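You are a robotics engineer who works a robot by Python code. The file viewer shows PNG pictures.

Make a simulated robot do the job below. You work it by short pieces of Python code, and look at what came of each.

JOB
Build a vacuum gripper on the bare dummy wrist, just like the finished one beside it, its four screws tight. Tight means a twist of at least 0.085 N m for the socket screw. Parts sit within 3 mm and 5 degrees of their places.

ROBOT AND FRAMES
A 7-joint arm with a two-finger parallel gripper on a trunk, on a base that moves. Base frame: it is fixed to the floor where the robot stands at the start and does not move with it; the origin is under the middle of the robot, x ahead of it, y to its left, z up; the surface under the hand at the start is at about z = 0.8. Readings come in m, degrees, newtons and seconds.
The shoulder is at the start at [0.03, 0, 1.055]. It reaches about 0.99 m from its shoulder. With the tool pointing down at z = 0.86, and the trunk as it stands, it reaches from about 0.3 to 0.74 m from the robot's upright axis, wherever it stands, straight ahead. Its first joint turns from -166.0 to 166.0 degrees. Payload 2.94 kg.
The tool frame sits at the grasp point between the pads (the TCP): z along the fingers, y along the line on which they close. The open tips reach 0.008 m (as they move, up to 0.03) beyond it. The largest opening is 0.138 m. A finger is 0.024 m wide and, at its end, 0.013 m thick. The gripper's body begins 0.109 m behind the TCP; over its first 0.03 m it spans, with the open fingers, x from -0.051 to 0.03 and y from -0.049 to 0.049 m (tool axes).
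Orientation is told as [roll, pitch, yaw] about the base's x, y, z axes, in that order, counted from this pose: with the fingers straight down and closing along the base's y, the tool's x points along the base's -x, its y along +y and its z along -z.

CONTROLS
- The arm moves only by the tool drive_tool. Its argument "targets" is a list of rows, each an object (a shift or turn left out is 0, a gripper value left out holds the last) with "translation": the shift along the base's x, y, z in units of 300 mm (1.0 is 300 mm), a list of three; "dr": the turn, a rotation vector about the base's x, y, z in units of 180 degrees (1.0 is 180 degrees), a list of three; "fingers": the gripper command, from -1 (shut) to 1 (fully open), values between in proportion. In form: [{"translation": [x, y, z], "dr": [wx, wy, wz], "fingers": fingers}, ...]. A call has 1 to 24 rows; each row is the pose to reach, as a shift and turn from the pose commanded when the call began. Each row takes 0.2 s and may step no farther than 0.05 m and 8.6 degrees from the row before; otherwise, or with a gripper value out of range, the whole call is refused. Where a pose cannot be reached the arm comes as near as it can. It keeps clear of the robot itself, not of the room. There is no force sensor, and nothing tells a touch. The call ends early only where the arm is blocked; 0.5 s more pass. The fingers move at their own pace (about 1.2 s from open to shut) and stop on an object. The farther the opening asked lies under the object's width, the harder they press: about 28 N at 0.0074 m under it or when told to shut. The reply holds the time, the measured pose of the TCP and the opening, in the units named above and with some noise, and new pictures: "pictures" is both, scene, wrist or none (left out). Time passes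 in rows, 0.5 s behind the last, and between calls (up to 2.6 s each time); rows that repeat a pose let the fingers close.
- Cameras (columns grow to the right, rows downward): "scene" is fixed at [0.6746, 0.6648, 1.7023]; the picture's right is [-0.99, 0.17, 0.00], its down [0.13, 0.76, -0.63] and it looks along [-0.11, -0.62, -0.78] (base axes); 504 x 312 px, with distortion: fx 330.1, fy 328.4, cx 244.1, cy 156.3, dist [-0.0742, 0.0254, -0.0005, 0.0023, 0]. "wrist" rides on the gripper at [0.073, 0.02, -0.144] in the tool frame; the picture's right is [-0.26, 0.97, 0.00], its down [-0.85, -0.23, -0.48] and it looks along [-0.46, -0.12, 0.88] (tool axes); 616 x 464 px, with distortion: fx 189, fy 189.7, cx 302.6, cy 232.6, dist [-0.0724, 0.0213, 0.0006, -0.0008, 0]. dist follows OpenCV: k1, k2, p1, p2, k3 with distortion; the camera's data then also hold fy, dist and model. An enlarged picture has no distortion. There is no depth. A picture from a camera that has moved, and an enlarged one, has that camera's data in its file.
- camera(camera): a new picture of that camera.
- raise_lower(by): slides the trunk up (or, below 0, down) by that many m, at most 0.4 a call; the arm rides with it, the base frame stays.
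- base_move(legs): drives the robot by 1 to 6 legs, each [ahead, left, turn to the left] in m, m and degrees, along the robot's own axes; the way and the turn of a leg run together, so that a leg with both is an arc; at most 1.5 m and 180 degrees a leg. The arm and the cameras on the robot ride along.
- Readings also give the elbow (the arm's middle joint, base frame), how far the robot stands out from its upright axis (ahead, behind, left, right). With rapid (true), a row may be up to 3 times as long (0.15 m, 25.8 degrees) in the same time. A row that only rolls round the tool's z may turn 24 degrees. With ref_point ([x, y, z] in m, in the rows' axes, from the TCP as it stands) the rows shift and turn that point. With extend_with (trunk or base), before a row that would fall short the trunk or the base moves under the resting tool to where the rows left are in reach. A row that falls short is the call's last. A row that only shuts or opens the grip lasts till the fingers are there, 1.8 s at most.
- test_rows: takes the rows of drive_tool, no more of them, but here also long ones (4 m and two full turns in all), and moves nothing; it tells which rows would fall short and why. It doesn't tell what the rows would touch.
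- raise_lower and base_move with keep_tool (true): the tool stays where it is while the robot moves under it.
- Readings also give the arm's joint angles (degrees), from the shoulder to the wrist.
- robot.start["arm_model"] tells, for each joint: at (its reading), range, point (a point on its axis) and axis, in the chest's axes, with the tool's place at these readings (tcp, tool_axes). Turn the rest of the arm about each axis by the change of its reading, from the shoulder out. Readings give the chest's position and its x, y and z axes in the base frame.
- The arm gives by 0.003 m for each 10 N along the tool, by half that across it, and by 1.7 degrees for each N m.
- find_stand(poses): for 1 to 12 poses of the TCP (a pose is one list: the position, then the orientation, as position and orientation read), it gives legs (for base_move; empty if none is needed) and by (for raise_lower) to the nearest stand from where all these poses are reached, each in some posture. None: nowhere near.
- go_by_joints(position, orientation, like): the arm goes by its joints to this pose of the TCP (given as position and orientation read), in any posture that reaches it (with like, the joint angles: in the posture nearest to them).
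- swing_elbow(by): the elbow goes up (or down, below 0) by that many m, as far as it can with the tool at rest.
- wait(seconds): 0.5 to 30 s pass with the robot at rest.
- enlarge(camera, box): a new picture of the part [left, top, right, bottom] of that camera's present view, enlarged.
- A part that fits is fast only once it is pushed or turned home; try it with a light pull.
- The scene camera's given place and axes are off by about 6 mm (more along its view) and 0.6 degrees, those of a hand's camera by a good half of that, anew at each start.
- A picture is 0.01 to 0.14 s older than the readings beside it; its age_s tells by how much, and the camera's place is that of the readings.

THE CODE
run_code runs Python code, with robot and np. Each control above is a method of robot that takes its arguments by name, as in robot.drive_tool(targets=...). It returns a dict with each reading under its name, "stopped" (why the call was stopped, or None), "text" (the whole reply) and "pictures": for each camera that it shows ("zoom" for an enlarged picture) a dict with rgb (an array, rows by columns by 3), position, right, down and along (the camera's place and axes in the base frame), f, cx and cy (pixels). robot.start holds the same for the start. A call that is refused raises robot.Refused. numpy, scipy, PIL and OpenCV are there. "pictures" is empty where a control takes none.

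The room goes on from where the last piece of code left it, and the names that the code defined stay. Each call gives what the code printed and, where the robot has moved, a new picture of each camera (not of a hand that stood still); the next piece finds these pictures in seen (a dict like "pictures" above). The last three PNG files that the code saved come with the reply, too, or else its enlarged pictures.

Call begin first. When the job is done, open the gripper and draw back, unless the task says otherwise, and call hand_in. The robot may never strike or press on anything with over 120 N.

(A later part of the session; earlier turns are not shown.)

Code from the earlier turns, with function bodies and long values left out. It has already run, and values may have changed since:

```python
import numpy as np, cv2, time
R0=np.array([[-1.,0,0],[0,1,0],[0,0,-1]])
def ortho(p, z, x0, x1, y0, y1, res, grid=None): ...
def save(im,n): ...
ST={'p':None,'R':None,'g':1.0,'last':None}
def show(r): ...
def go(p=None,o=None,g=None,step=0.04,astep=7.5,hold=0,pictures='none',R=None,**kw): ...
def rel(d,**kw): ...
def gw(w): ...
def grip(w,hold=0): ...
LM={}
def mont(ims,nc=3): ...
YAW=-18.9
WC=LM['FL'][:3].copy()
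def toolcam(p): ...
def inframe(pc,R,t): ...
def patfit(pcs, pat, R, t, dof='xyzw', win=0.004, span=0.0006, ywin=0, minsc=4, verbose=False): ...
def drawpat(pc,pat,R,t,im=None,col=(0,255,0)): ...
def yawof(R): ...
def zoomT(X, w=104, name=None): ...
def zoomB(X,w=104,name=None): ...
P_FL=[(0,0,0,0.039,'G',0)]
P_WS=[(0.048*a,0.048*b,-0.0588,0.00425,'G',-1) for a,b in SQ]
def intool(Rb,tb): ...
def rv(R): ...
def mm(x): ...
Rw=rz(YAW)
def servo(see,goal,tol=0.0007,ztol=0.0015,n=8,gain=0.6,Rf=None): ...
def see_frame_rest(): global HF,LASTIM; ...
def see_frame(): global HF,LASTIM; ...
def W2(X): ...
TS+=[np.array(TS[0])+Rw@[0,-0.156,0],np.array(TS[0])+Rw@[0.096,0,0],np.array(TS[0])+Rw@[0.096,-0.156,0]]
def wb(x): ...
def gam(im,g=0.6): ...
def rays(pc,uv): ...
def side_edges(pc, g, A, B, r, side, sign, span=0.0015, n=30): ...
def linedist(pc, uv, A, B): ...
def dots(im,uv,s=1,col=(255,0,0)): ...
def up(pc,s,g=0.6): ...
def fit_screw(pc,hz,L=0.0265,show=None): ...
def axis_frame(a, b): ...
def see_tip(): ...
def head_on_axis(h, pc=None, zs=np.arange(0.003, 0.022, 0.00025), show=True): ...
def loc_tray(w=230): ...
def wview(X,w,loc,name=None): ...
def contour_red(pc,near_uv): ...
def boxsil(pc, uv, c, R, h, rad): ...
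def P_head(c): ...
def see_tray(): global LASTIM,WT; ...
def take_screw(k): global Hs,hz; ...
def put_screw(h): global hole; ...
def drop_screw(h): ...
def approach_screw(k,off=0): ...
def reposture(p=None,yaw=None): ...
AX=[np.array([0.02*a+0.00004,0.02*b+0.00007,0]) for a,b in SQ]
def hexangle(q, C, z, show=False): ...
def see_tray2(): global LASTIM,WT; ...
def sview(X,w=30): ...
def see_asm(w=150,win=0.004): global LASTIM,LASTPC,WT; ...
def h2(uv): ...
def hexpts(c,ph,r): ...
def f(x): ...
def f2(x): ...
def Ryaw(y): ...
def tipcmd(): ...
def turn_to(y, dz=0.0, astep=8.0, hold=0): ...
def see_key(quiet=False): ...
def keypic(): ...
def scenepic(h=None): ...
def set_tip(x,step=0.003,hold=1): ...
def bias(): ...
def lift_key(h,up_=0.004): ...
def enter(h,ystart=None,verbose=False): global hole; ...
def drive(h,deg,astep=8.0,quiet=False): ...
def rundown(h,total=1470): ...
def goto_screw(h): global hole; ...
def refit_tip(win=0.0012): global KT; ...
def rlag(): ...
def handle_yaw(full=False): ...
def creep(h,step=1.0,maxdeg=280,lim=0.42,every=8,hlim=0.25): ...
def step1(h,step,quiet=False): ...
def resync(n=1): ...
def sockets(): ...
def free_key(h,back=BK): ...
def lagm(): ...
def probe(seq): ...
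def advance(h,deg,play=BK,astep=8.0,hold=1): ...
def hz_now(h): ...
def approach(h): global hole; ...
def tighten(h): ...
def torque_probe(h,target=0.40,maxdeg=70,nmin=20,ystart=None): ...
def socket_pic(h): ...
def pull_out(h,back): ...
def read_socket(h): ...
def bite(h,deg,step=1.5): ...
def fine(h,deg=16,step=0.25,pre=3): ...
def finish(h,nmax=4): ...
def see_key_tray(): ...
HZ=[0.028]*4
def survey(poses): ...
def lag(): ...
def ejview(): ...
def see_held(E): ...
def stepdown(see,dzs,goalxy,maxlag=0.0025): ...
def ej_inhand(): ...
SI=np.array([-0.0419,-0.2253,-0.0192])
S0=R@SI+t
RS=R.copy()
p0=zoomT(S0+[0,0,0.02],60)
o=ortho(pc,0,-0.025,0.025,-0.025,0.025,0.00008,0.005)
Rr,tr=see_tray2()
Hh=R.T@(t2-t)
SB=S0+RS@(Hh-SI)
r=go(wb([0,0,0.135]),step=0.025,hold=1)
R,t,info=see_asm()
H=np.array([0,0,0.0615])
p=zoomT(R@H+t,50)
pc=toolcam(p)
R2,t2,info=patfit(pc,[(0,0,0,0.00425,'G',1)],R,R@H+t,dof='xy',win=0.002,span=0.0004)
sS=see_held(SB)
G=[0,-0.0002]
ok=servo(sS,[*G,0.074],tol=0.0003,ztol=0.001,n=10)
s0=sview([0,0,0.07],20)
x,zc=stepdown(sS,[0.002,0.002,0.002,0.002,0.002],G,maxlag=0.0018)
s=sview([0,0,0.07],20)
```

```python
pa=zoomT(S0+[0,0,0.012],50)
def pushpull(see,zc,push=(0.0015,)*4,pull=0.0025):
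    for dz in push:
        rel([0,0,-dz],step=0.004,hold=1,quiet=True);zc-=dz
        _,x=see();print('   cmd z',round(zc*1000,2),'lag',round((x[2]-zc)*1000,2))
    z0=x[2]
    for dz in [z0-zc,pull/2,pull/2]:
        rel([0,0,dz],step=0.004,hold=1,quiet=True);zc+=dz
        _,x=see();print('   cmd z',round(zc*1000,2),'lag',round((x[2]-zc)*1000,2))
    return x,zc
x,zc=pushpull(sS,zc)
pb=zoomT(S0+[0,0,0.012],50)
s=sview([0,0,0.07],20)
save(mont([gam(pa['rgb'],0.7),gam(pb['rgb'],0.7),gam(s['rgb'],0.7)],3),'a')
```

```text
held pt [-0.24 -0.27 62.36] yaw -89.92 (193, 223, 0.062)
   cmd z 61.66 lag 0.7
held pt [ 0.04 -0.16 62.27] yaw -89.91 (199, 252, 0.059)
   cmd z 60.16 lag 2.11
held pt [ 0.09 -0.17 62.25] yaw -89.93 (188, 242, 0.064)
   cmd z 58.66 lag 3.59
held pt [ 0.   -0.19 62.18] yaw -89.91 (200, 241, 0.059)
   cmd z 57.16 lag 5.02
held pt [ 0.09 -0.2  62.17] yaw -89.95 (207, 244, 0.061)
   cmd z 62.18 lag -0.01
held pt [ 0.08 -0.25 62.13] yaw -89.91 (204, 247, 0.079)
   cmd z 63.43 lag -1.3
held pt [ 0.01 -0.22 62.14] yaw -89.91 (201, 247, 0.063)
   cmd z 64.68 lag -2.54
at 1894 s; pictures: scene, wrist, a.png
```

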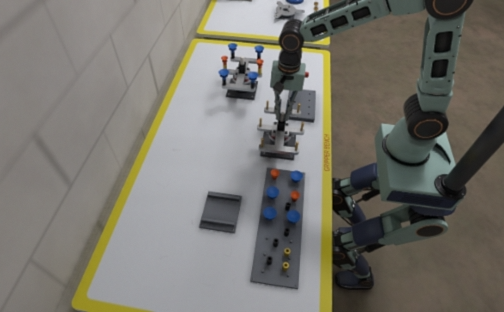

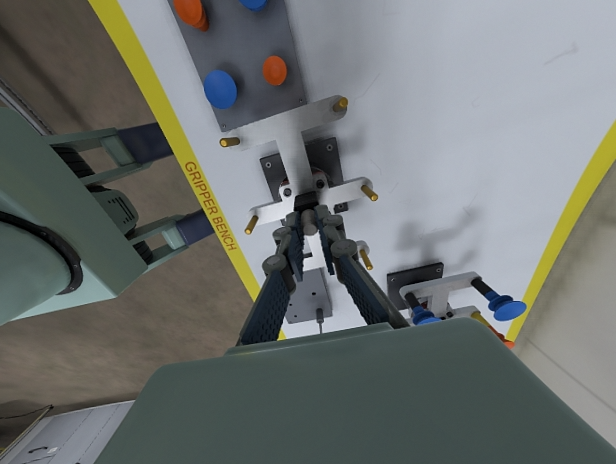

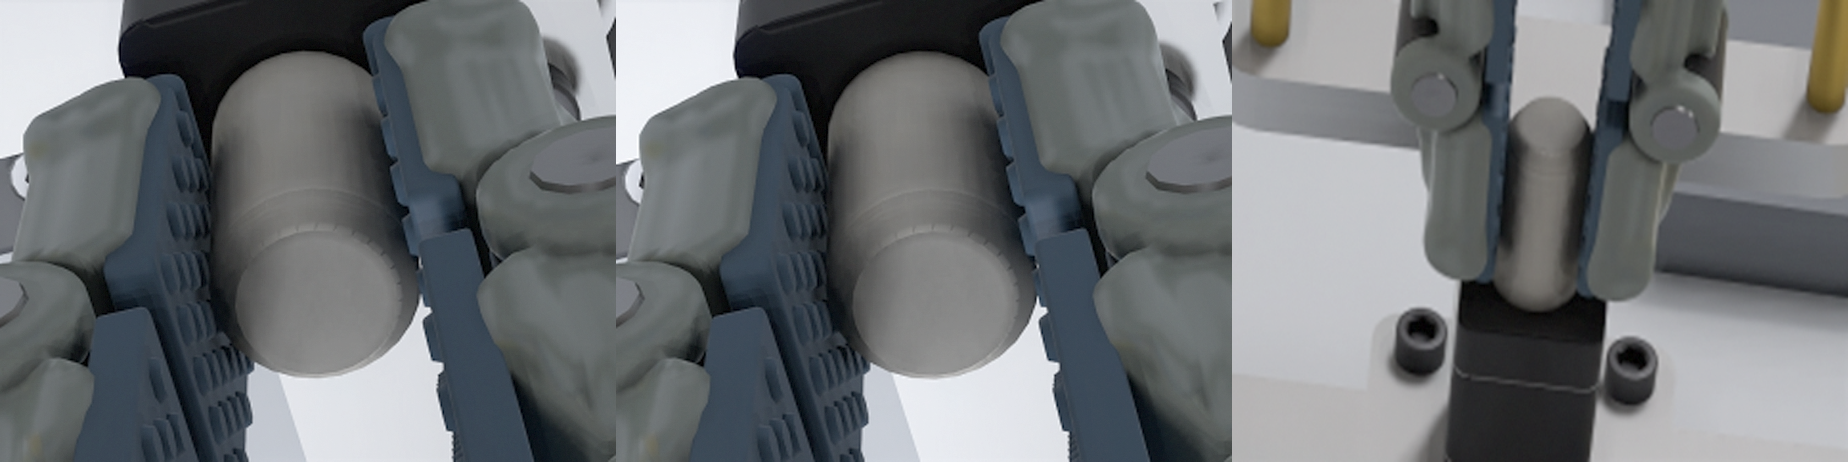

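```python
rel([0,0,-0.0025],step=0.004,hold=1,quiet=True)
grip(0.034,2)
r=rel([0,0,0.07],step=0.015,hold=1)
s=sview([0,0,0.06],40)
resync()
SPB={'K1':(0.45469,0.18127),'K2':(0.47946,0.26535),'K3':(0.51878,0.29217),'K4':(0.54789,0.34076),'Y1':(0.49485,0.32689),'Y2':(0.50887,0.36578)}
SP={k:Rw.T@(np.array([*v,0.8343])-WC) for k,v in SPB.items()}
CU={k:Rw.T@(LM[k][:3]-WC) for k in ['B1','B2','B3','B4','O1','O2']}
for k,v in {**SP,**CU}.items(): print(k,mm(v))
r=go(wb([-0.02,0.20,0.17]),[0,0,YAW],g=gw(0.06));show(r)
r=go(wb([-0.0,0.38,0.08]),hold=1);show(r)
p=zoomB(wb([-0.04,0.38,-0.045]),220)
save(gam(s['rgb'],0.7),'a');save(up(p,2,0.7) if False else cv2.resize(gam(p['rgb'],0.7),None,fx=2,fy=2,interpolation=cv2.INTER_CUBIC),'b')
```

```text
K1 [-51.28 259.88 -35.1 ]
K2 [-55.08 347.45 -35.1 ]
K3 [-26.56 385.56 -35.1 ]
K4 [-14.76 440.96 -35.1 ]
Y1 [-60.45 410.66 -35.1 ]
Y2 [-59.78 451.99 -35.1 ]
B1 [-70.04 150.04 -31.16]
B2 [ -0.03 225.09 -31.17]
B3 [-70.06 300.11 -31.13]
B4 [ -0.05 300.11 -31.22]
O1 [ -0.02 150.05 -31.08]
O2 [-70.06 225.07 -31.07]
pos [0.4635 0.1174 1.0383] ori [0.0, 0.0, -18.9] open 0.0596 q [-12.8, 7.4, 11.8, 104.0, -1.7, 68.8, 24.5] stop None
pos [0.5407 0.2768 0.9485] ori [0.0, 0.0, -19.0] open 0.0596 q [-29.3, 29.7, 15.4, 88.4, -8.5, 63.0, 46.3] stop None
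at 1902 s; pictures: scene, wrist, a.png, b.png
```

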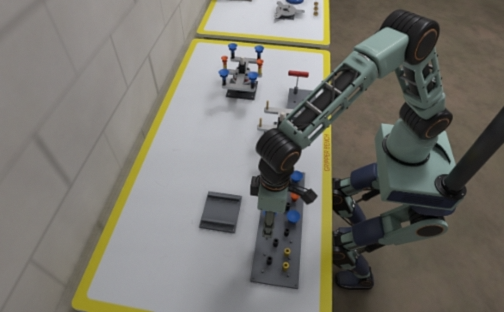

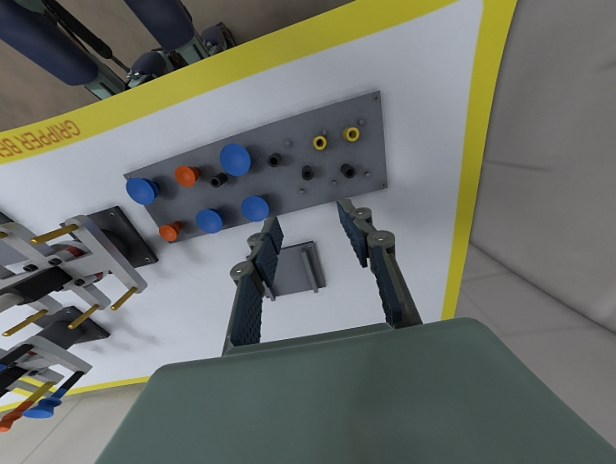

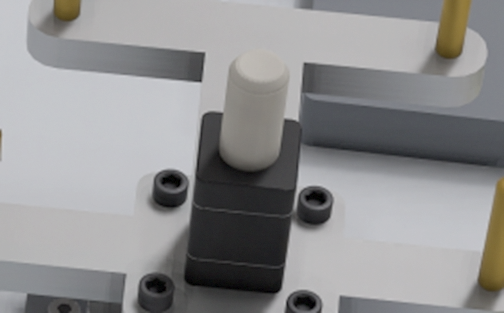

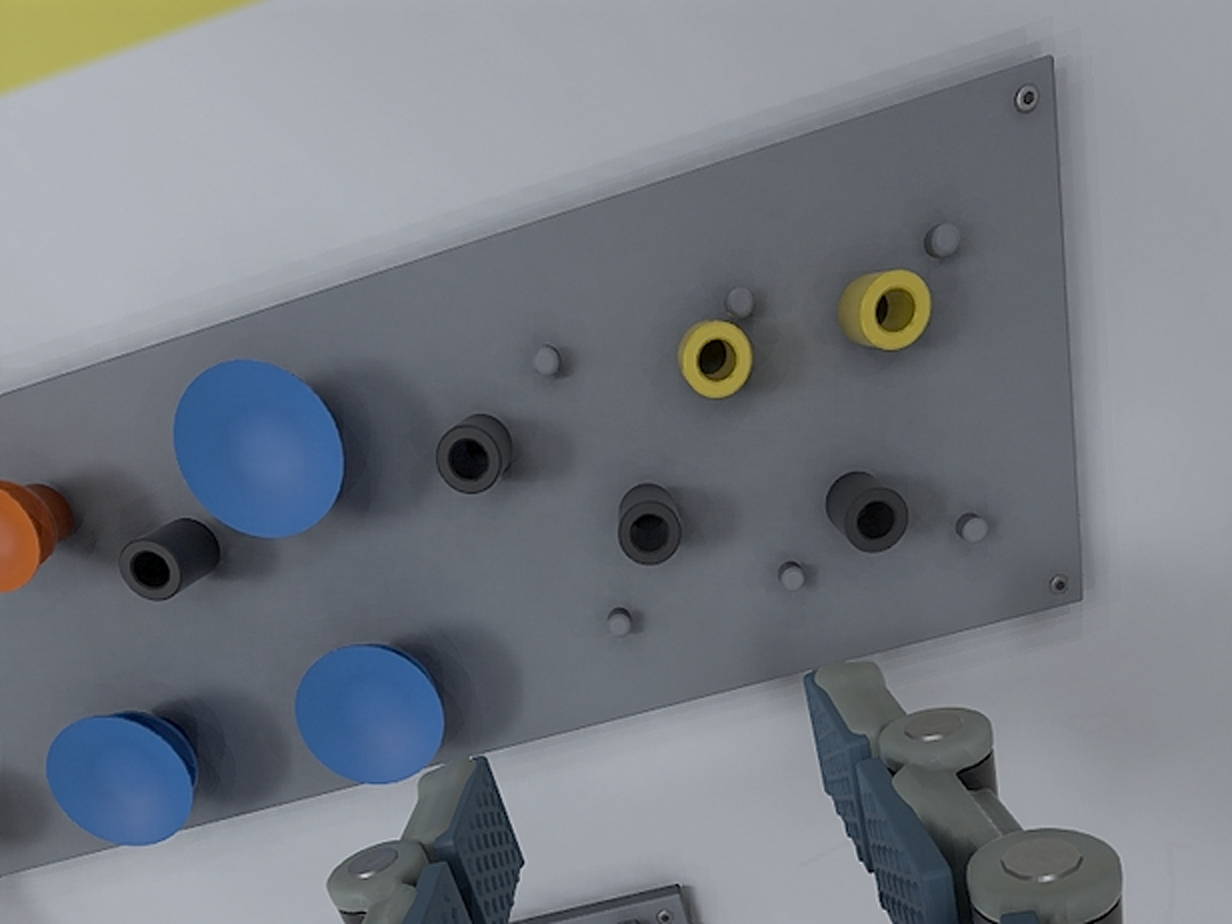

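```python
CUP={k:(*CU[k],0.02 if k[0]=='B' else 0.014,k[0],-1) for k in CU}
def posefit(pat,c,w,win=0.004,R=None,t=None):
    global LASTIM,LASTPC,WT
    c=np.array(c,float)
    if R is None: R,t=intool(Rw,WC)
    p=zoomT(R@c+t,w);pc=toolcam(p);LASTPC=pc
    pat=[(q[0]-c[0],q[1]-c[1],q[2]-c[2],*q[3:]) for q in pat]
    R,t2,info=patfit(pc,pat,R,t+R@c,win=win,span=0.0005);LASTIM=gam(drawpat(pc,pat,R,t2),0.7);t=t2-R@c
    WT=(R,t);return R,t,info
def sppat(k): return [(*SP[k],0.0075,'Y' if k[0]=='Y' else 'G',-1 if k[0]=='Y' else 1)]
R,t,info=posefit(list(CUP.values()),[-0.035,0.27,-0.03],200);print(info,mm(-R.T@t))
im0=LASTIM
ims=[im0]
p=zoomT(R@[-0.035,0.42,-0.05]+t,130);pc=inframe(toolcam(p),R,t)
o=ortho(pc,-0.0625,-0.11,0.04,0.32,0.52,0.0002,0.01)
o2=ortho(pc,-0.0351,-0.09,0.01,0.33,0.47,0.00014,0.005)
save(im0,'a');save(gam(o,0.7),'b');save(gam(o2,0.7),'c')
```

```text
(689, 713, 0.04) [ -0.04 378.09  79.01]
at 1902 s; pictures: a.png, b.png, c.png
```

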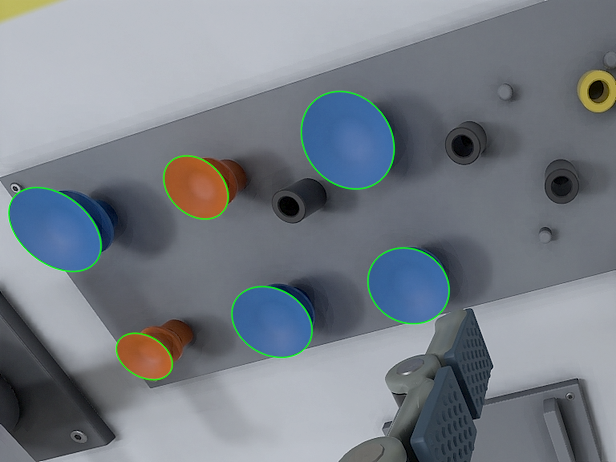

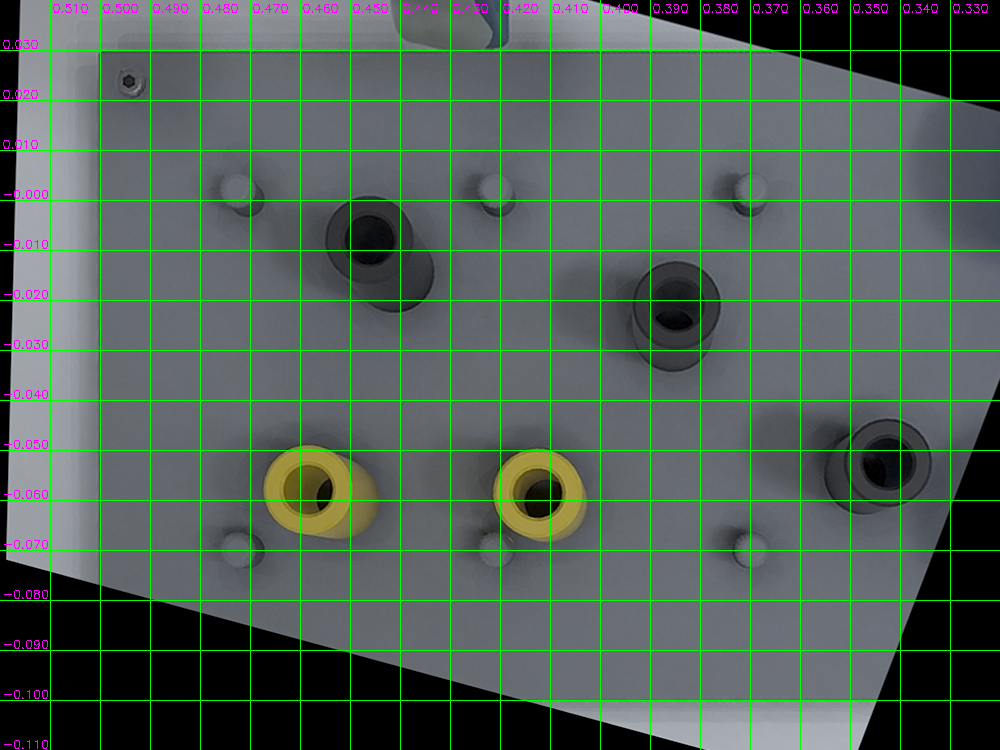

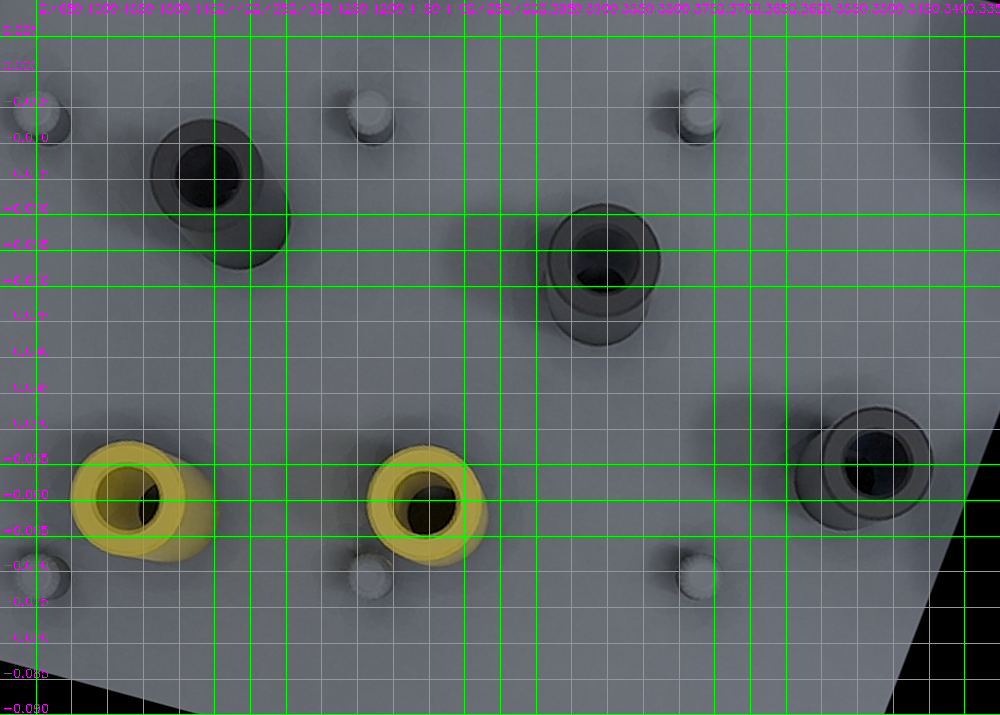

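```python
def sppat(k,X=None):
    X=SP[k] if X is None else X
    if k[0]=='Y': return [(X[0],X[1],X[2]-0.0003,0.008,'Y',-1),(X[0],X[1],X[2],0.0046,'G',1)]
    return [(X[0],X[1],X[2]-0.0003,0.008,'G',1),(X[0],X[1],X[2]-0.0003,0.0044,'G',1)]
def fitone(pat0,X,R,t,w=40,win=0.002):
    X=np.array(X);p=zoomT(R@X+t,w);pc=toolcam(p)
    R2,t2,info=patfit(pc,pat0,R,R@X+t,dof='xy',win=win,span=0.0004)
    cam=R.T@(np.array(pc['position'])-t)
    return R.T@(t2-t),cam,info,gam(drawpat(pc,pat0,R2,t2),0.6)
RAYS={}
def collect(R,t,keys):
    ims=[]
    for k in keys:
        if k in SP: X,cam,info,im=fitone(sppat(k,[0,0,0]),SP[k],R,t)
        else: X,cam,info,im=fitone([(0,0,0,0.0028,'G',-1)],TS[k],R,t)
        RAYS.setdefault(k,[]).append((cam,X));ims.append(im);print(k,mm(X),info)
    return ims
TS={'S1':np.array([0.024,0.494,-0.0622]),'S2':np.array([-0.094,0.494,-0.0622])}
R,t=WT
ims=collect(R,t,['K1','K2','K3','K4','Y1','Y2','S1','S2'])
save(mont(ims,4),'a')
r=go(wb([SP['Y2'][0],SP['Y2'][1],0.06]),[0,0,YAW-90],g=gw(0.03),hold=1);show(r)
R,t,info=posefit(list(CUP.values())[2:4]+sum([sppat(k) for k in SP],[]),[-0.035,0.40,-0.04],220);print(info,mm(-R.T@t))
save(LASTIM,'b')
```

```text
K1 [-50.98 259.71 -35.1 ] (77, 77, 0.048)
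K2 [-54.75 347.35 -35.1 ] (84, 84, 0.033)
K3 [-26.28 385.58 -35.1 ] (59, 60, 0.03)
K4 [-14.38 441.21 -35.1 ] (85, 85, 0.049)
Y1 [-60.25 410.72 -35.1 ] (81, 85, 0.049)
Y2 [-59.62 452.3  -35.1 ] (80, 96, 0.056)
S1 [ 23.58 493.88 -62.2 ] (24, 30, 0.034)
S2 [-92.96 493.83 -62.2 ] (25, 29, 0.044)
pos [0.5084 0.3657 0.9286] ori [0.0, -0.2, -109.0] open 0.0294 q [-52.5, 31.5, -2.7, 87.6, 1.4, 60.9, 139.1] stop None
(292, 414, 0.08) [-60.76 451.45  59.59]
at 1905 s; pictures: scene, wrist, b.png
```

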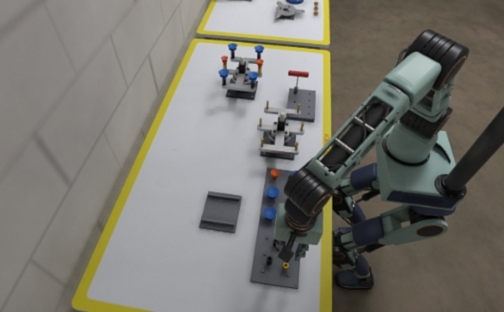

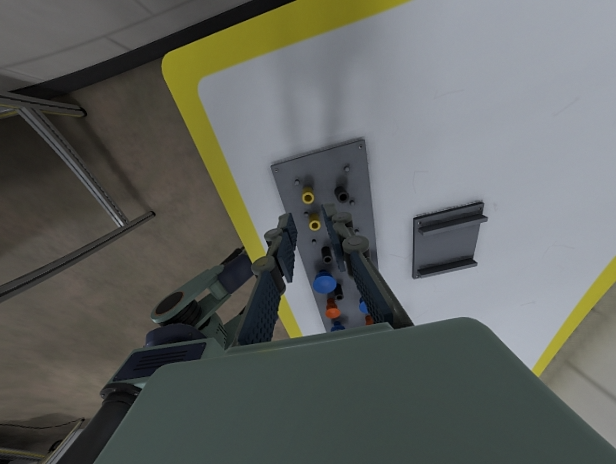

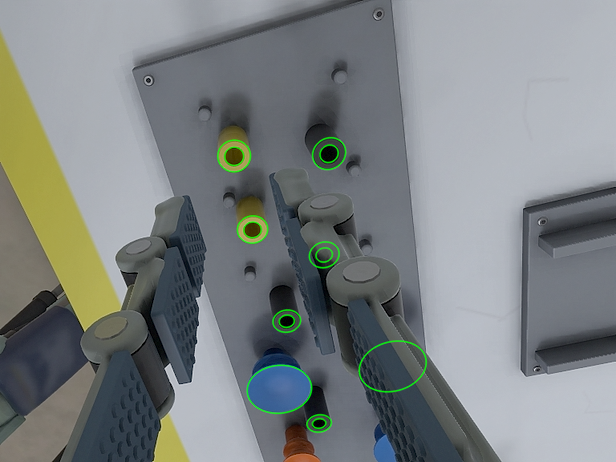

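```python
for k in SP: SP[k]=RAYS[k][0][1].copy()
for k in TS: TS[k]=RAYS[k][0][1].copy()
R,t,info=posefit(list(CUP.values())[2:3]+sum([sppat(k) for k in SP if k!='K3'],[]),[-0.035,0.40,-0.04],200);print(info,mm(-R.T@t))
ims=collect(R,t,['K1','K2','K4','Y1','Y2','S1','S2'])
def tri(rays):
    A=np.zeros((3,3));b=np.zeros(3)
    for c,X in rays:
        d=(X-c)/np.linalg.norm(X-c);M=np.eye(3)-np.outer(d,d);A+=M;b+=M@c
    return np.linalg.solve(A,b)
for k in RAYS:
    if len(RAYS[k])>1: print(k,mm(tri(RAYS[k])))
save(mont(ims,4),'a')
```

```text
(296, 426, 0.091) [-60.53 452.14  60.75]
K1 [-51.07 259.   -35.1 ] (71, 73, 0.047)
K2 [-54.74 346.98 -35.1 ] (62, 62, 0.056)
K4 [-14.26 440.98 -35.1 ] (82, 82, 0.049)
Y1 [-60.18 410.48 -35.1 ] (63, 84, 0.046)
Y2 [-59.48 452.08 -35.1 ] (63, 82, 0.048)
S1 [ 23.61 493.81 -62.2 ] (30, 33, 0.048)
S2 [-92.92 493.83 -62.2 ] (22, 28, 0.062)
K1 [-51.07 260.29 -33.96]
K2 [-54.76 347.44 -34.51]
K4 [-14.38 441.13 -34.75]
Y1 [-60.21 410.68 -34.71]
Y2 [-59.55 452.2  -34.78]
S1 [ 23.56 493.83 -62.07]
S2 [-92.94 493.83 -62.22]
at 1905 s; pictures: none, as the robot has not moved
```

```python
for k in SP: SP[k][2]=-0.0349
for k in ['K2','K4','Y1','Y2']: SP[k][:2]=tri(RAYS[k])[:2]
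LEFT=set(SP);CLEFT=set(CU)
def traypat():
    return [CUP[k] for k in CLEFT]+sum([sppat(k) for k in LEFT],[])+[(*TS[k],0.0028,'G',-1) for k in TS]
def see_sp(k):
    def f():
        X=SP[k] if k in SP else CU[k]
        R,t,info=posefit(traypat(),[X[0],X[1],-0.045],230)
        tr=-R.T@t;print('tcp',mm(tr),'yaw',round(yawof(R.T@R0.T),2),info);return R.T,tr
    return f
def approach_sp(k,yaw):
    X=SP[k];see=see_sp(k)
    go(wb([X[0],X[1],0.05]),[0,0,yaw],g=gw(0.028))
    go(wb([X[0],X[1],0.008]),hold=1,step=0.02)
    ok=servo(see,[X[0],X[1],0.004],tol=0.0007,ztol=0.003,n=6)
    _,tr=see()
    rel(Rw@np.array([0,0,-0.0225-tr[2]]),step=0.01,hold=1,quiet=True)
    ok=servo(see,[X[0],X[1],-0.0225],tol=0.0005,ztol=0.001,n=6);print(ok)
def sp_inhand(k,T,RT):
    p=zoomT(T+[0,0,0.01],56);pc=toolcam(p)
    R2,t2,info=patfit(pc,sppat(k,[0,0,0]),RT,T,dof='xy',win=0.003,span=0.0004)
    pat=sppat(k,[0,0,0])+[(0,0,-0.0277,0.008,'G',0)]
    return t2,info,gam(drawpat(pc,pat,R2,t2),0.6)
def take_sp(k):
    global HT,HR,HB
    see=see_sp(k)
    grip(0.020,1);r=go(g=-1,hold=2);show(r)
    LEFT.discard(k)
    see();R,t=WT
    T=R@SP[k]+t;HR=R.copy()
    t2,info,im1=sp_inhand(k,T,HR);print('top in tool, expected',mm(T),'fit',mm(t2),info)
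    rel([0,0,0.01],step=0.005,quiet=True);rel([0,0,0.04],step=0.02,hold=1,quiet=True)
    t3,info,im2=sp_inhand(k,t2,HR);print('after lift',mm(t3),info,ST['last']['opening'])
    HT=t3;HB=HT+HR@[0,0,-0.028]
    return [im1,im2]
approach_sp('Y2',YAW-90)
save(LASTIM,'a')
```

```text
tcp [-60.26 452.44   6.84] yaw -90.05 (193, 285, 0.096)
tcp [-59.22 452.52   6.1 ] yaw -90.09 (175, 285, 0.101)
tcp [-59.22 452.56   6.17] yaw -90.08 (181, 284, 0.101)
tcp [-59.64 451.87 -22.46] yaw -90.05 (211, 291, 0.08)
True
at 1908 s; pictures: scene, wrist, a.png
```

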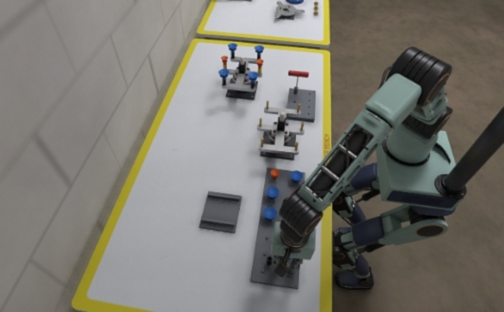

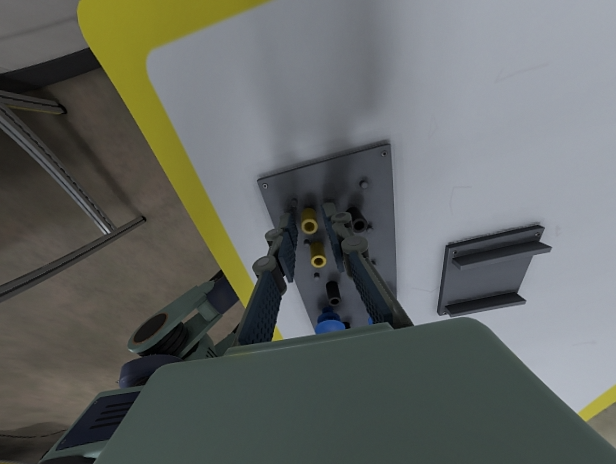

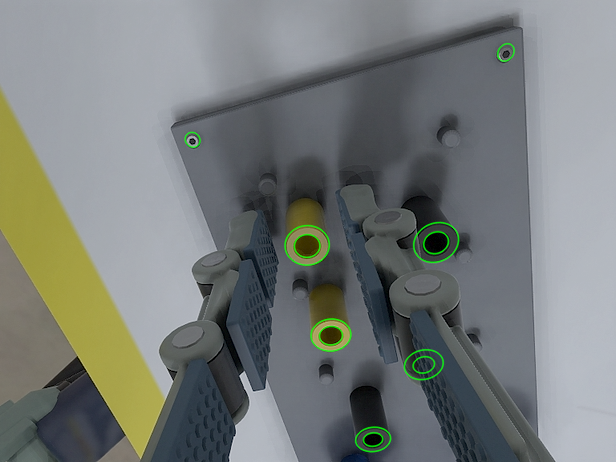

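```python
ims=take_sp('Y2')
STUD={'FL':(0.05323,0.0912),'NL':(-0.05679,0.0890),'NR':(-0.05327,-0.0911),'FR':(0.0568,-0.0889),'FM':(0.070,0.0014),'NM':(-0.06995,-0.0013)}
def asmpat(): return P_WS+P_FL+[(*AX[h][:2],HZ[h]-0.0006,0.00487,'G',1) for h in range(4)]
def see_at(E,S,w=220):
    def f():
        R,t,info=posefit(asmpat(),[S[0]*0.3,S[1]*0.3,-0.02],w)
        x=R.T@(E-t);print('held pt',mm(x),'yaw',round(yawof(R.T@R0.T),2),info)
        return R.T,x
    return f
def carry(S,yaw,z=0.16):
    p=Rw.T@(ST['p']-WC)
    go(wb([p[0],p[1],z]),step=0.035)
    r=go(wb([S[0],S[1],z]),[0,0,yaw],step=0.035);resync();show(r)
S=STUD['FM']
carry(S,YAW-90)
r=go(wb([S[0],S[1],0.135]),hold=1,step=0.02)
see=see_at(HB,S,170);see();im=LASTIM
R,t=WT
X,cam,info,im2=fitone([(0,0,0,0.0023,'Y',0)],[*S,0.06],R,t,w=40,win=0.0015);print('stud',mm(X),info)
save(mont(ims+[im,im2],2),'a')
```

```text
pos [0.5089 0.3655 0.8477] ori [0.0, -0.3, -109.0] open 0.016 q [-51.0, 38.1, -0.8, 91.4, 0.4, 50.7, 139.8] stop None
tcp [-59.59 451.83 -22.55] yaw -90.06 (167, 239, 0.087)
top in tool, expected [ 0.43  0.04 12.35] fit [ 0.21  0.16 12.35] (33, 45, 0.021)
after lift [ 0.23  0.14 12.35] (39, 53, 0.052) 0.016
pos [ 0.4886 -0.1009  1.0284] ori [0.0, 0.1, -108.8] open 0.016 q [-10.5, 17.9, -18.0, 92.6, 5.9, 70.5, 80.9] stop None
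held pt [67.7   0.5  95.43] yaw -89.99 (198, 231, 0.06)
stud [69.77  1.06 60.  ] (47, 48, 0.033)
at 1917 s; pictures: scene, wrist, a.png
```

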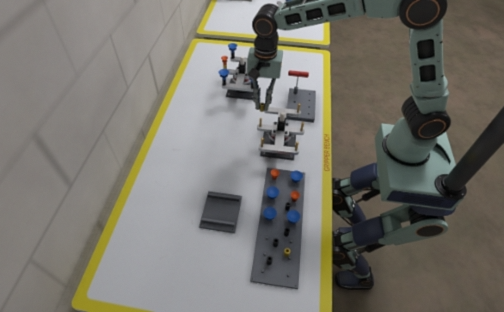

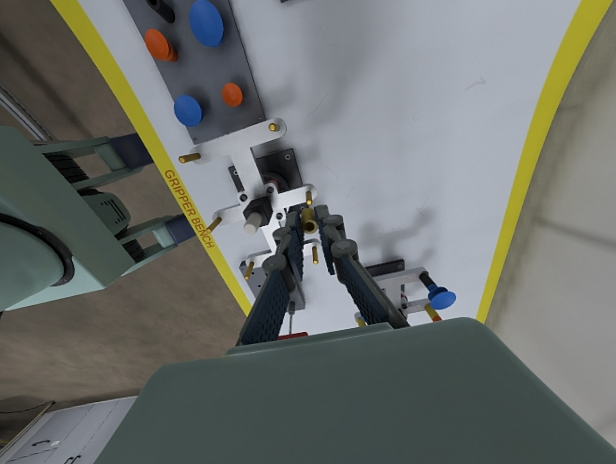

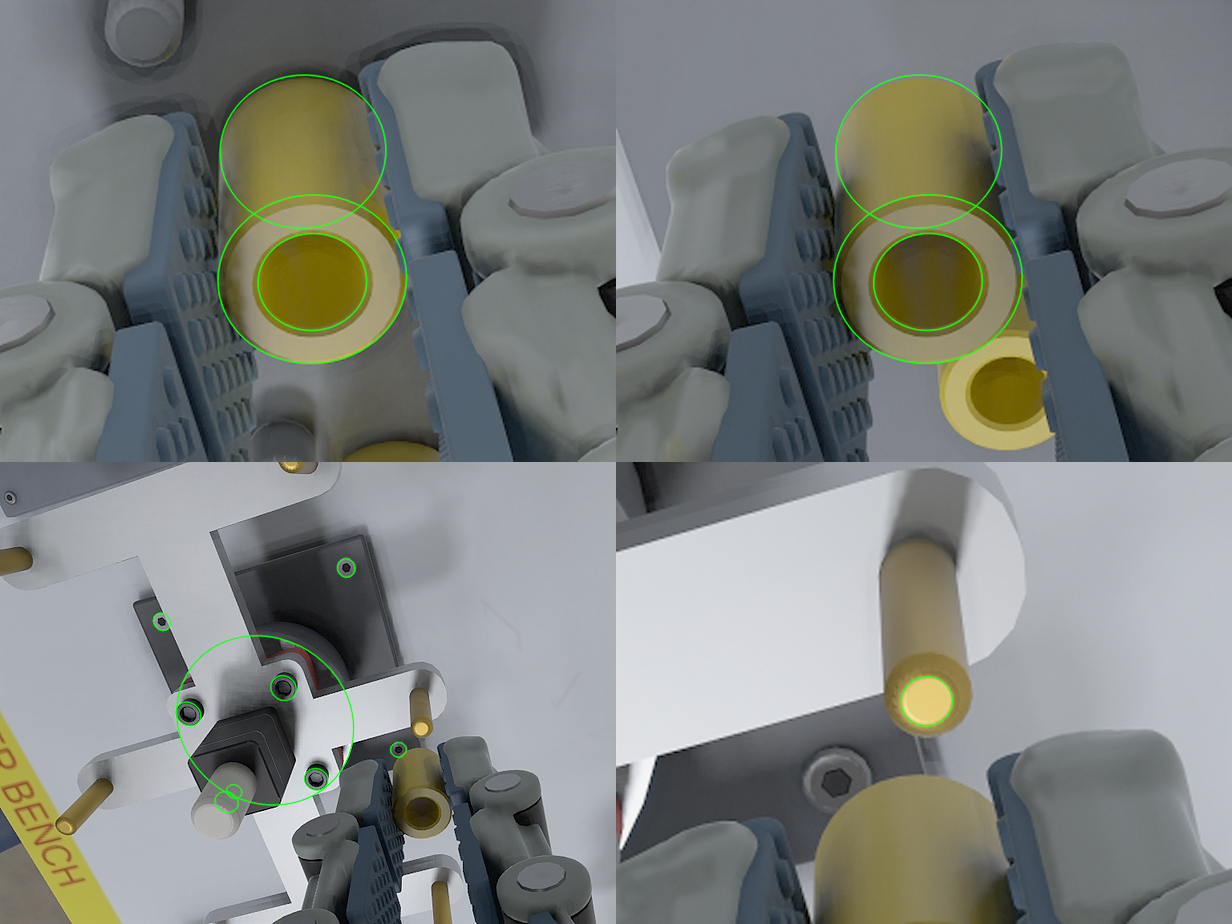

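```python
G=X[:2].copy()
_,x=see()
rel(Rw@(np.array([*G,0.068])-x),step=0.01,hold=1,quiet=True)
ok=servo(see,[*G,0.063],tol=0.0005,ztol=0.0015,n=8);print(ok)
x,zc=stepdown(see,[0.003,0.003,0.004,0.008,0.008,0.008,0.004],G,maxlag=0.002)
t3,info,im2=sp_inhand('Y2',HT,HR);print(mm(t3),info)
s=sview([*G,0.04],25)
save(mont([LASTIM,im2,gam(s['rgb'],0.7)],3),'a')
```

```text
held pt [67.7   0.5  95.44] yaw -89.98 (197, 231, 0.06)
held pt [67.42  1.46 68.76] yaw -89.95 (173, 204, 0.059)
held pt [69.92  0.89 64.1 ] yaw -89.91 (165, 198, 0.06)
True
held pt [69.92  0.88 64.08] yaw -89.91 (163, 198, 0.059)
held pt [71.22  0.29 60.  ] yaw -90.05 (147, 177, 0.062)
   cmd z 61.08 lag -1.08
held pt [70.38  1.32 57.15] yaw -89.97 (146, 172, 0.058)
   cmd z 58.08 lag -0.93
held pt [69.96  0.61 53.12] yaw -89.97 (134, 155, 0.06)
   cmd z 54.08 lag -0.96
held pt [70.05  0.96 45.17] yaw -89.81 (142, 158, 0.056)
   cmd z 46.08 lag -0.91
held pt [70.09  0.76 36.07] yaw -90.0 (140, 159, 0.041)
   cmd z 38.08 lag -2.01
held pt [70.19  0.87 29.28] yaw -89.95 (146, 169, 0.041)
   cmd z 30.08 lag -0.8
held pt [69.67  0.89 26.05] yaw -90.04 (156, 188, 0.049)
   cmd z 26.08 lag -0.04
[ 0.53  0.33 12.35] (21, 39, 0.126)
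at 1924 s; pictures: scene, wrist, a.png
```

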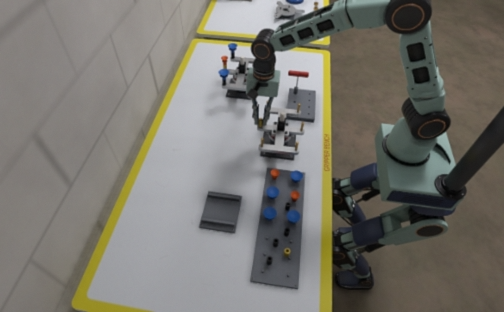

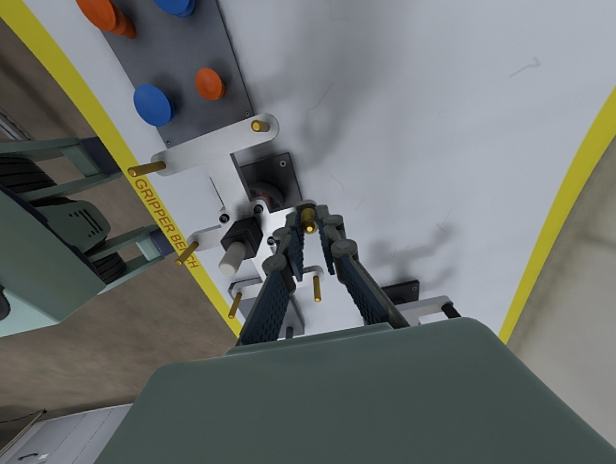

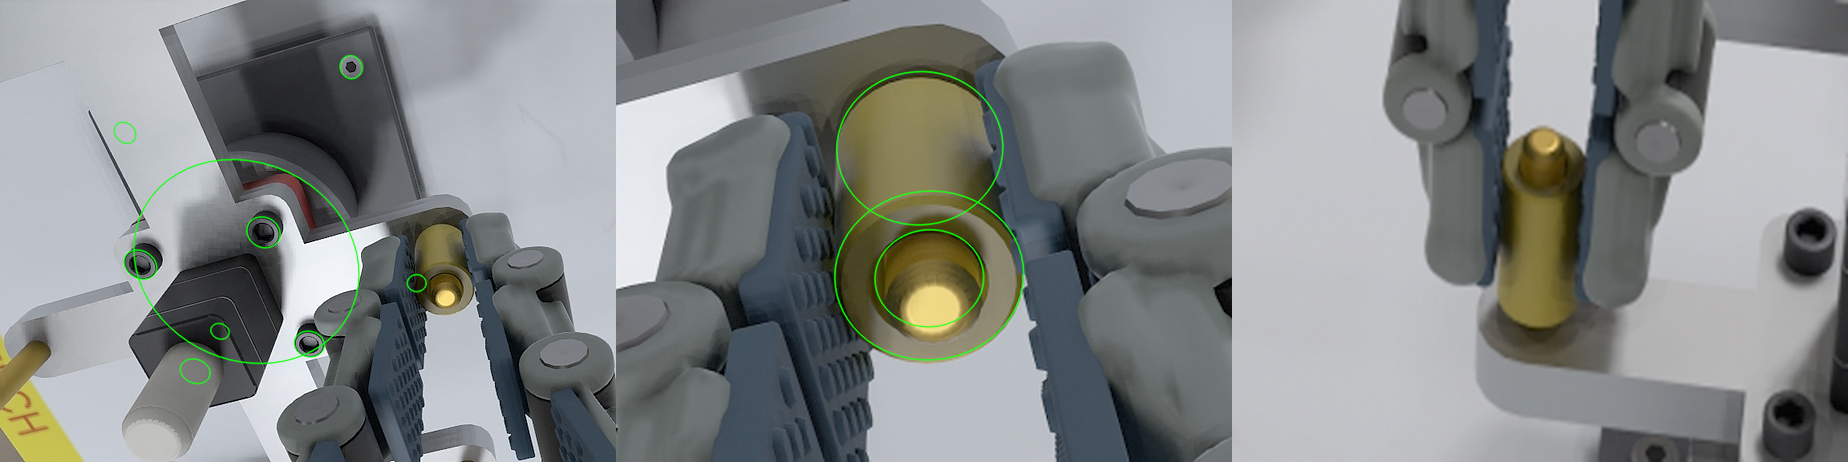

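```python
x,zc=pushpull(see,zc,push=(0.003,0.002,0.0015,0.0015),pull=0.002)
t3,info,im2=sp_inhand('Y2',HT,HR);print(mm(t3),info)
s=sview([*G,0.04],25)
save(mont([LASTIM,im2,gam(s['rgb'],0.7)],3),'a')
```

```text
held pt [69.65  0.81 21.91] yaw -90.01 (147, 171, 0.058)
   cmd z 23.08 lag -1.17
held pt [69.67  0.99 21.73] yaw -89.92 (161, 176, 0.058)
   cmd z 21.08 lag 0.65
held pt [69.73  1.06 21.73] yaw -89.89 (161, 185, 0.058)
   cmd z 19.58 lag 2.14
held pt [69.78  1.09 21.76] yaw -89.9 (152, 169, 0.058)
   cmd z 18.08 lag 3.68
held pt [69.72  0.96 21.69] yaw -89.93 (160, 179, 0.043)
   cmd z 21.76 lag -0.06
held pt [69.66  0.92 21.66] yaw -89.94 (161, 178, 0.058)
   cmd z 22.76 lag -1.1
held pt [69.62  0.96 21.72] yaw -89.91 (156, 172, 0.058)
   cmd z 23.76 lag -2.04
[ 0.56  0.44 12.35] (24, 36, 0.105)
at 1928 s; pictures: scene, wrist, a.png
```

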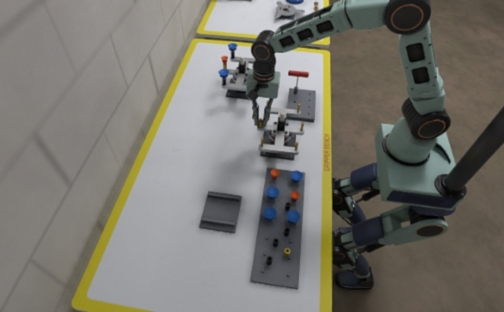

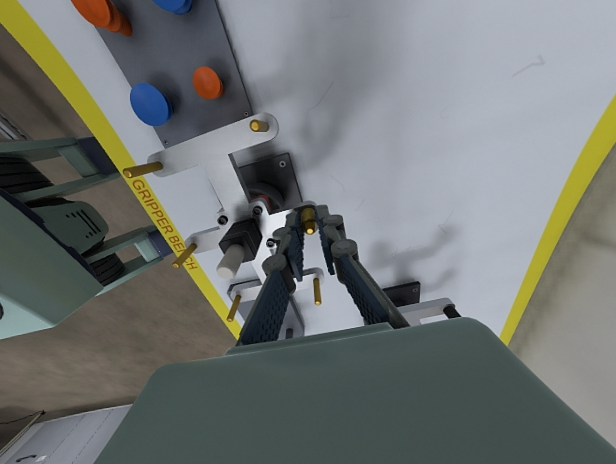

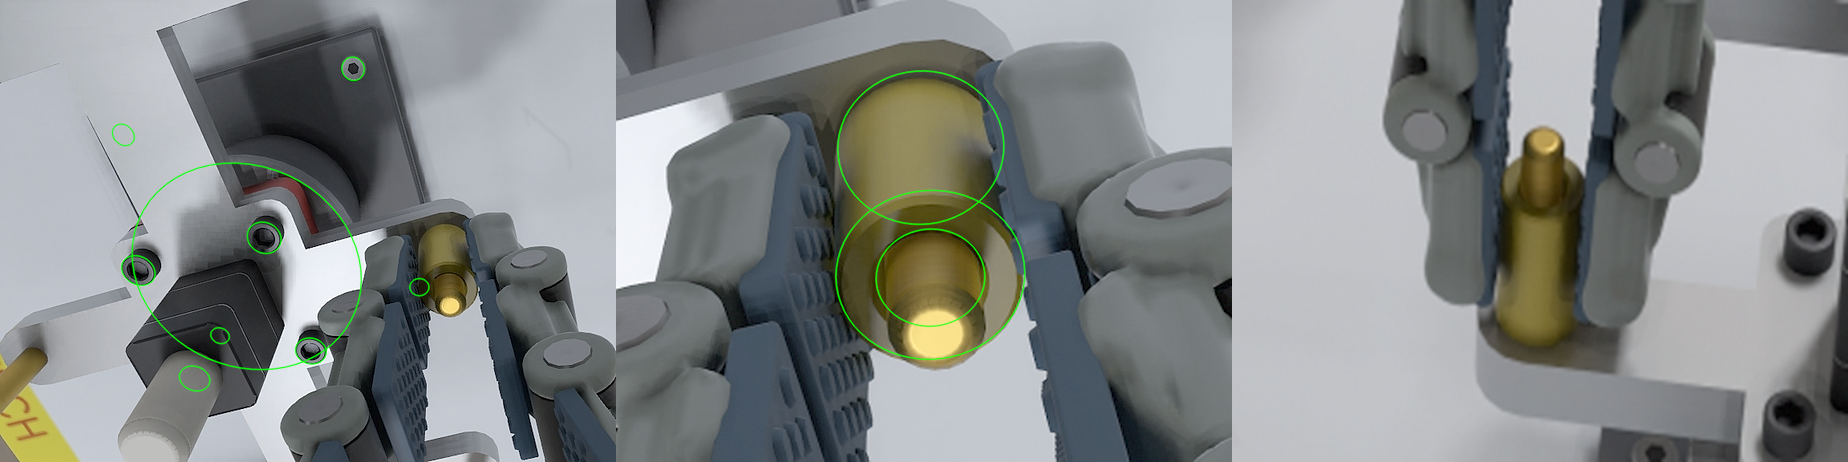

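```python
def release(back=0.002,w=0.032,up_=0.05):
    rel([0,0,-back],step=0.004,hold=1,quiet=True)
    grip(w,2)
    rel([0,0,up_],step=0.015,quiet=True)
def totray(X,yaw,z=0.16):
    p=Rw.T@(ST['p']-WC)
    go(wb([p[0],p[1],z]),step=0.035)
    r=go(wb([X[0],X[1],z]),[0,0,yaw],step=0.04);resync();show(r)
def hover(S,yaw,E,z=0.135,w=190):
    global see,G
    carry(S,yaw)
    go(wb([S[0],S[1],z]),hold=1,step=0.02)
    see=see_at(E,S,w);see();im=LASTIM
    R,t=WT
    X,cam,info,im2=fitone([(0,0,0,0.0023,'Y',0)],[*S,0.06],R,t,w=40,win=0.0015);print('stud',mm(X),info)
    G=X[:2].copy()
    return [im,im2]
release()
k='K4';totray(SP[k],YAW-90);approach_sp(k,YAW-90);im0=LASTIM
ims=take_sp(k)
S=STUD['FR']
ims+=hover(S,YAW-90,HB)
save(mont([im0]+ims,3),'a')
```

```text
pos [0.5456 0.3413 1.029 ] ori [-0.2, -0.3, -109.0] open 0.032 q [-48.3, 30.6, -3.0, 72.3, 1.4, 77.4, 135.0] stop None
tcp [-14.01 439.56   8.21] yaw -90.09 (125, 215, 0.12)
tcp [-14.19 440.21   4.03] yaw -90.07 (138, 205, 0.089)
tcp [-14.26 441.14   3.63] yaw -90.09 (127, 181, 0.092)
tcp [-14.26 441.14   3.61] yaw -90.09 (132, 188, 0.099)
tcp [-15.08 439.79 -21.91] yaw -90.09 (137, 191, 0.095)
tcp [-13.96 441.77 -22.17] yaw -90.1 (149, 218, 0.083)
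tcp [-15.17 441.47 -23.39] yaw -90.09 (156, 224, 0.089)
tcp [-14.12 441.82 -22.  ] yaw -90.05 (159, 217, 0.079)
tcp [-13.97 440.67 -22.33] yaw -90.07 (143, 211, 0.077)
tcp [-14.14 441.19 -23.5 ] yaw -90.06 (144, 215, 0.081)
False
pos [0.5468 0.3415 0.846 ] ori [-0.2, -0.2, -108.9] open 0.0146 q [-48.4, 41.4, -3.2, 85.5, 2.5, 53.4, 134.1] stop None
tcp [-14.19 441.13 -23.56] yaw -90.06 (111, 172, 0.084)
top in tool, expected [ 0.04 -0.16 11.34] fit [-0.22  0.12 11.34] (61, 64, 0.036)
after lift [-0.27  0.12 11.34] (63, 67, 0.06) 0.0146
pos [ 0.4396 -0.1823  1.0281] ori [0.0, 0.0, -108.9] open 0.0146 q [-3.0, 18.2, -22.6, 92.9, 7.3, 70.4, 68.5] stop None
held pt [ 61.29 -91.49  97.26] yaw -90.0 (299, 341, 0.057)
stud [ 56.53 -89.26  60.  ] (48, 48, 0.031)
at 1950 s; pictures: scene, wrist, a.png
```

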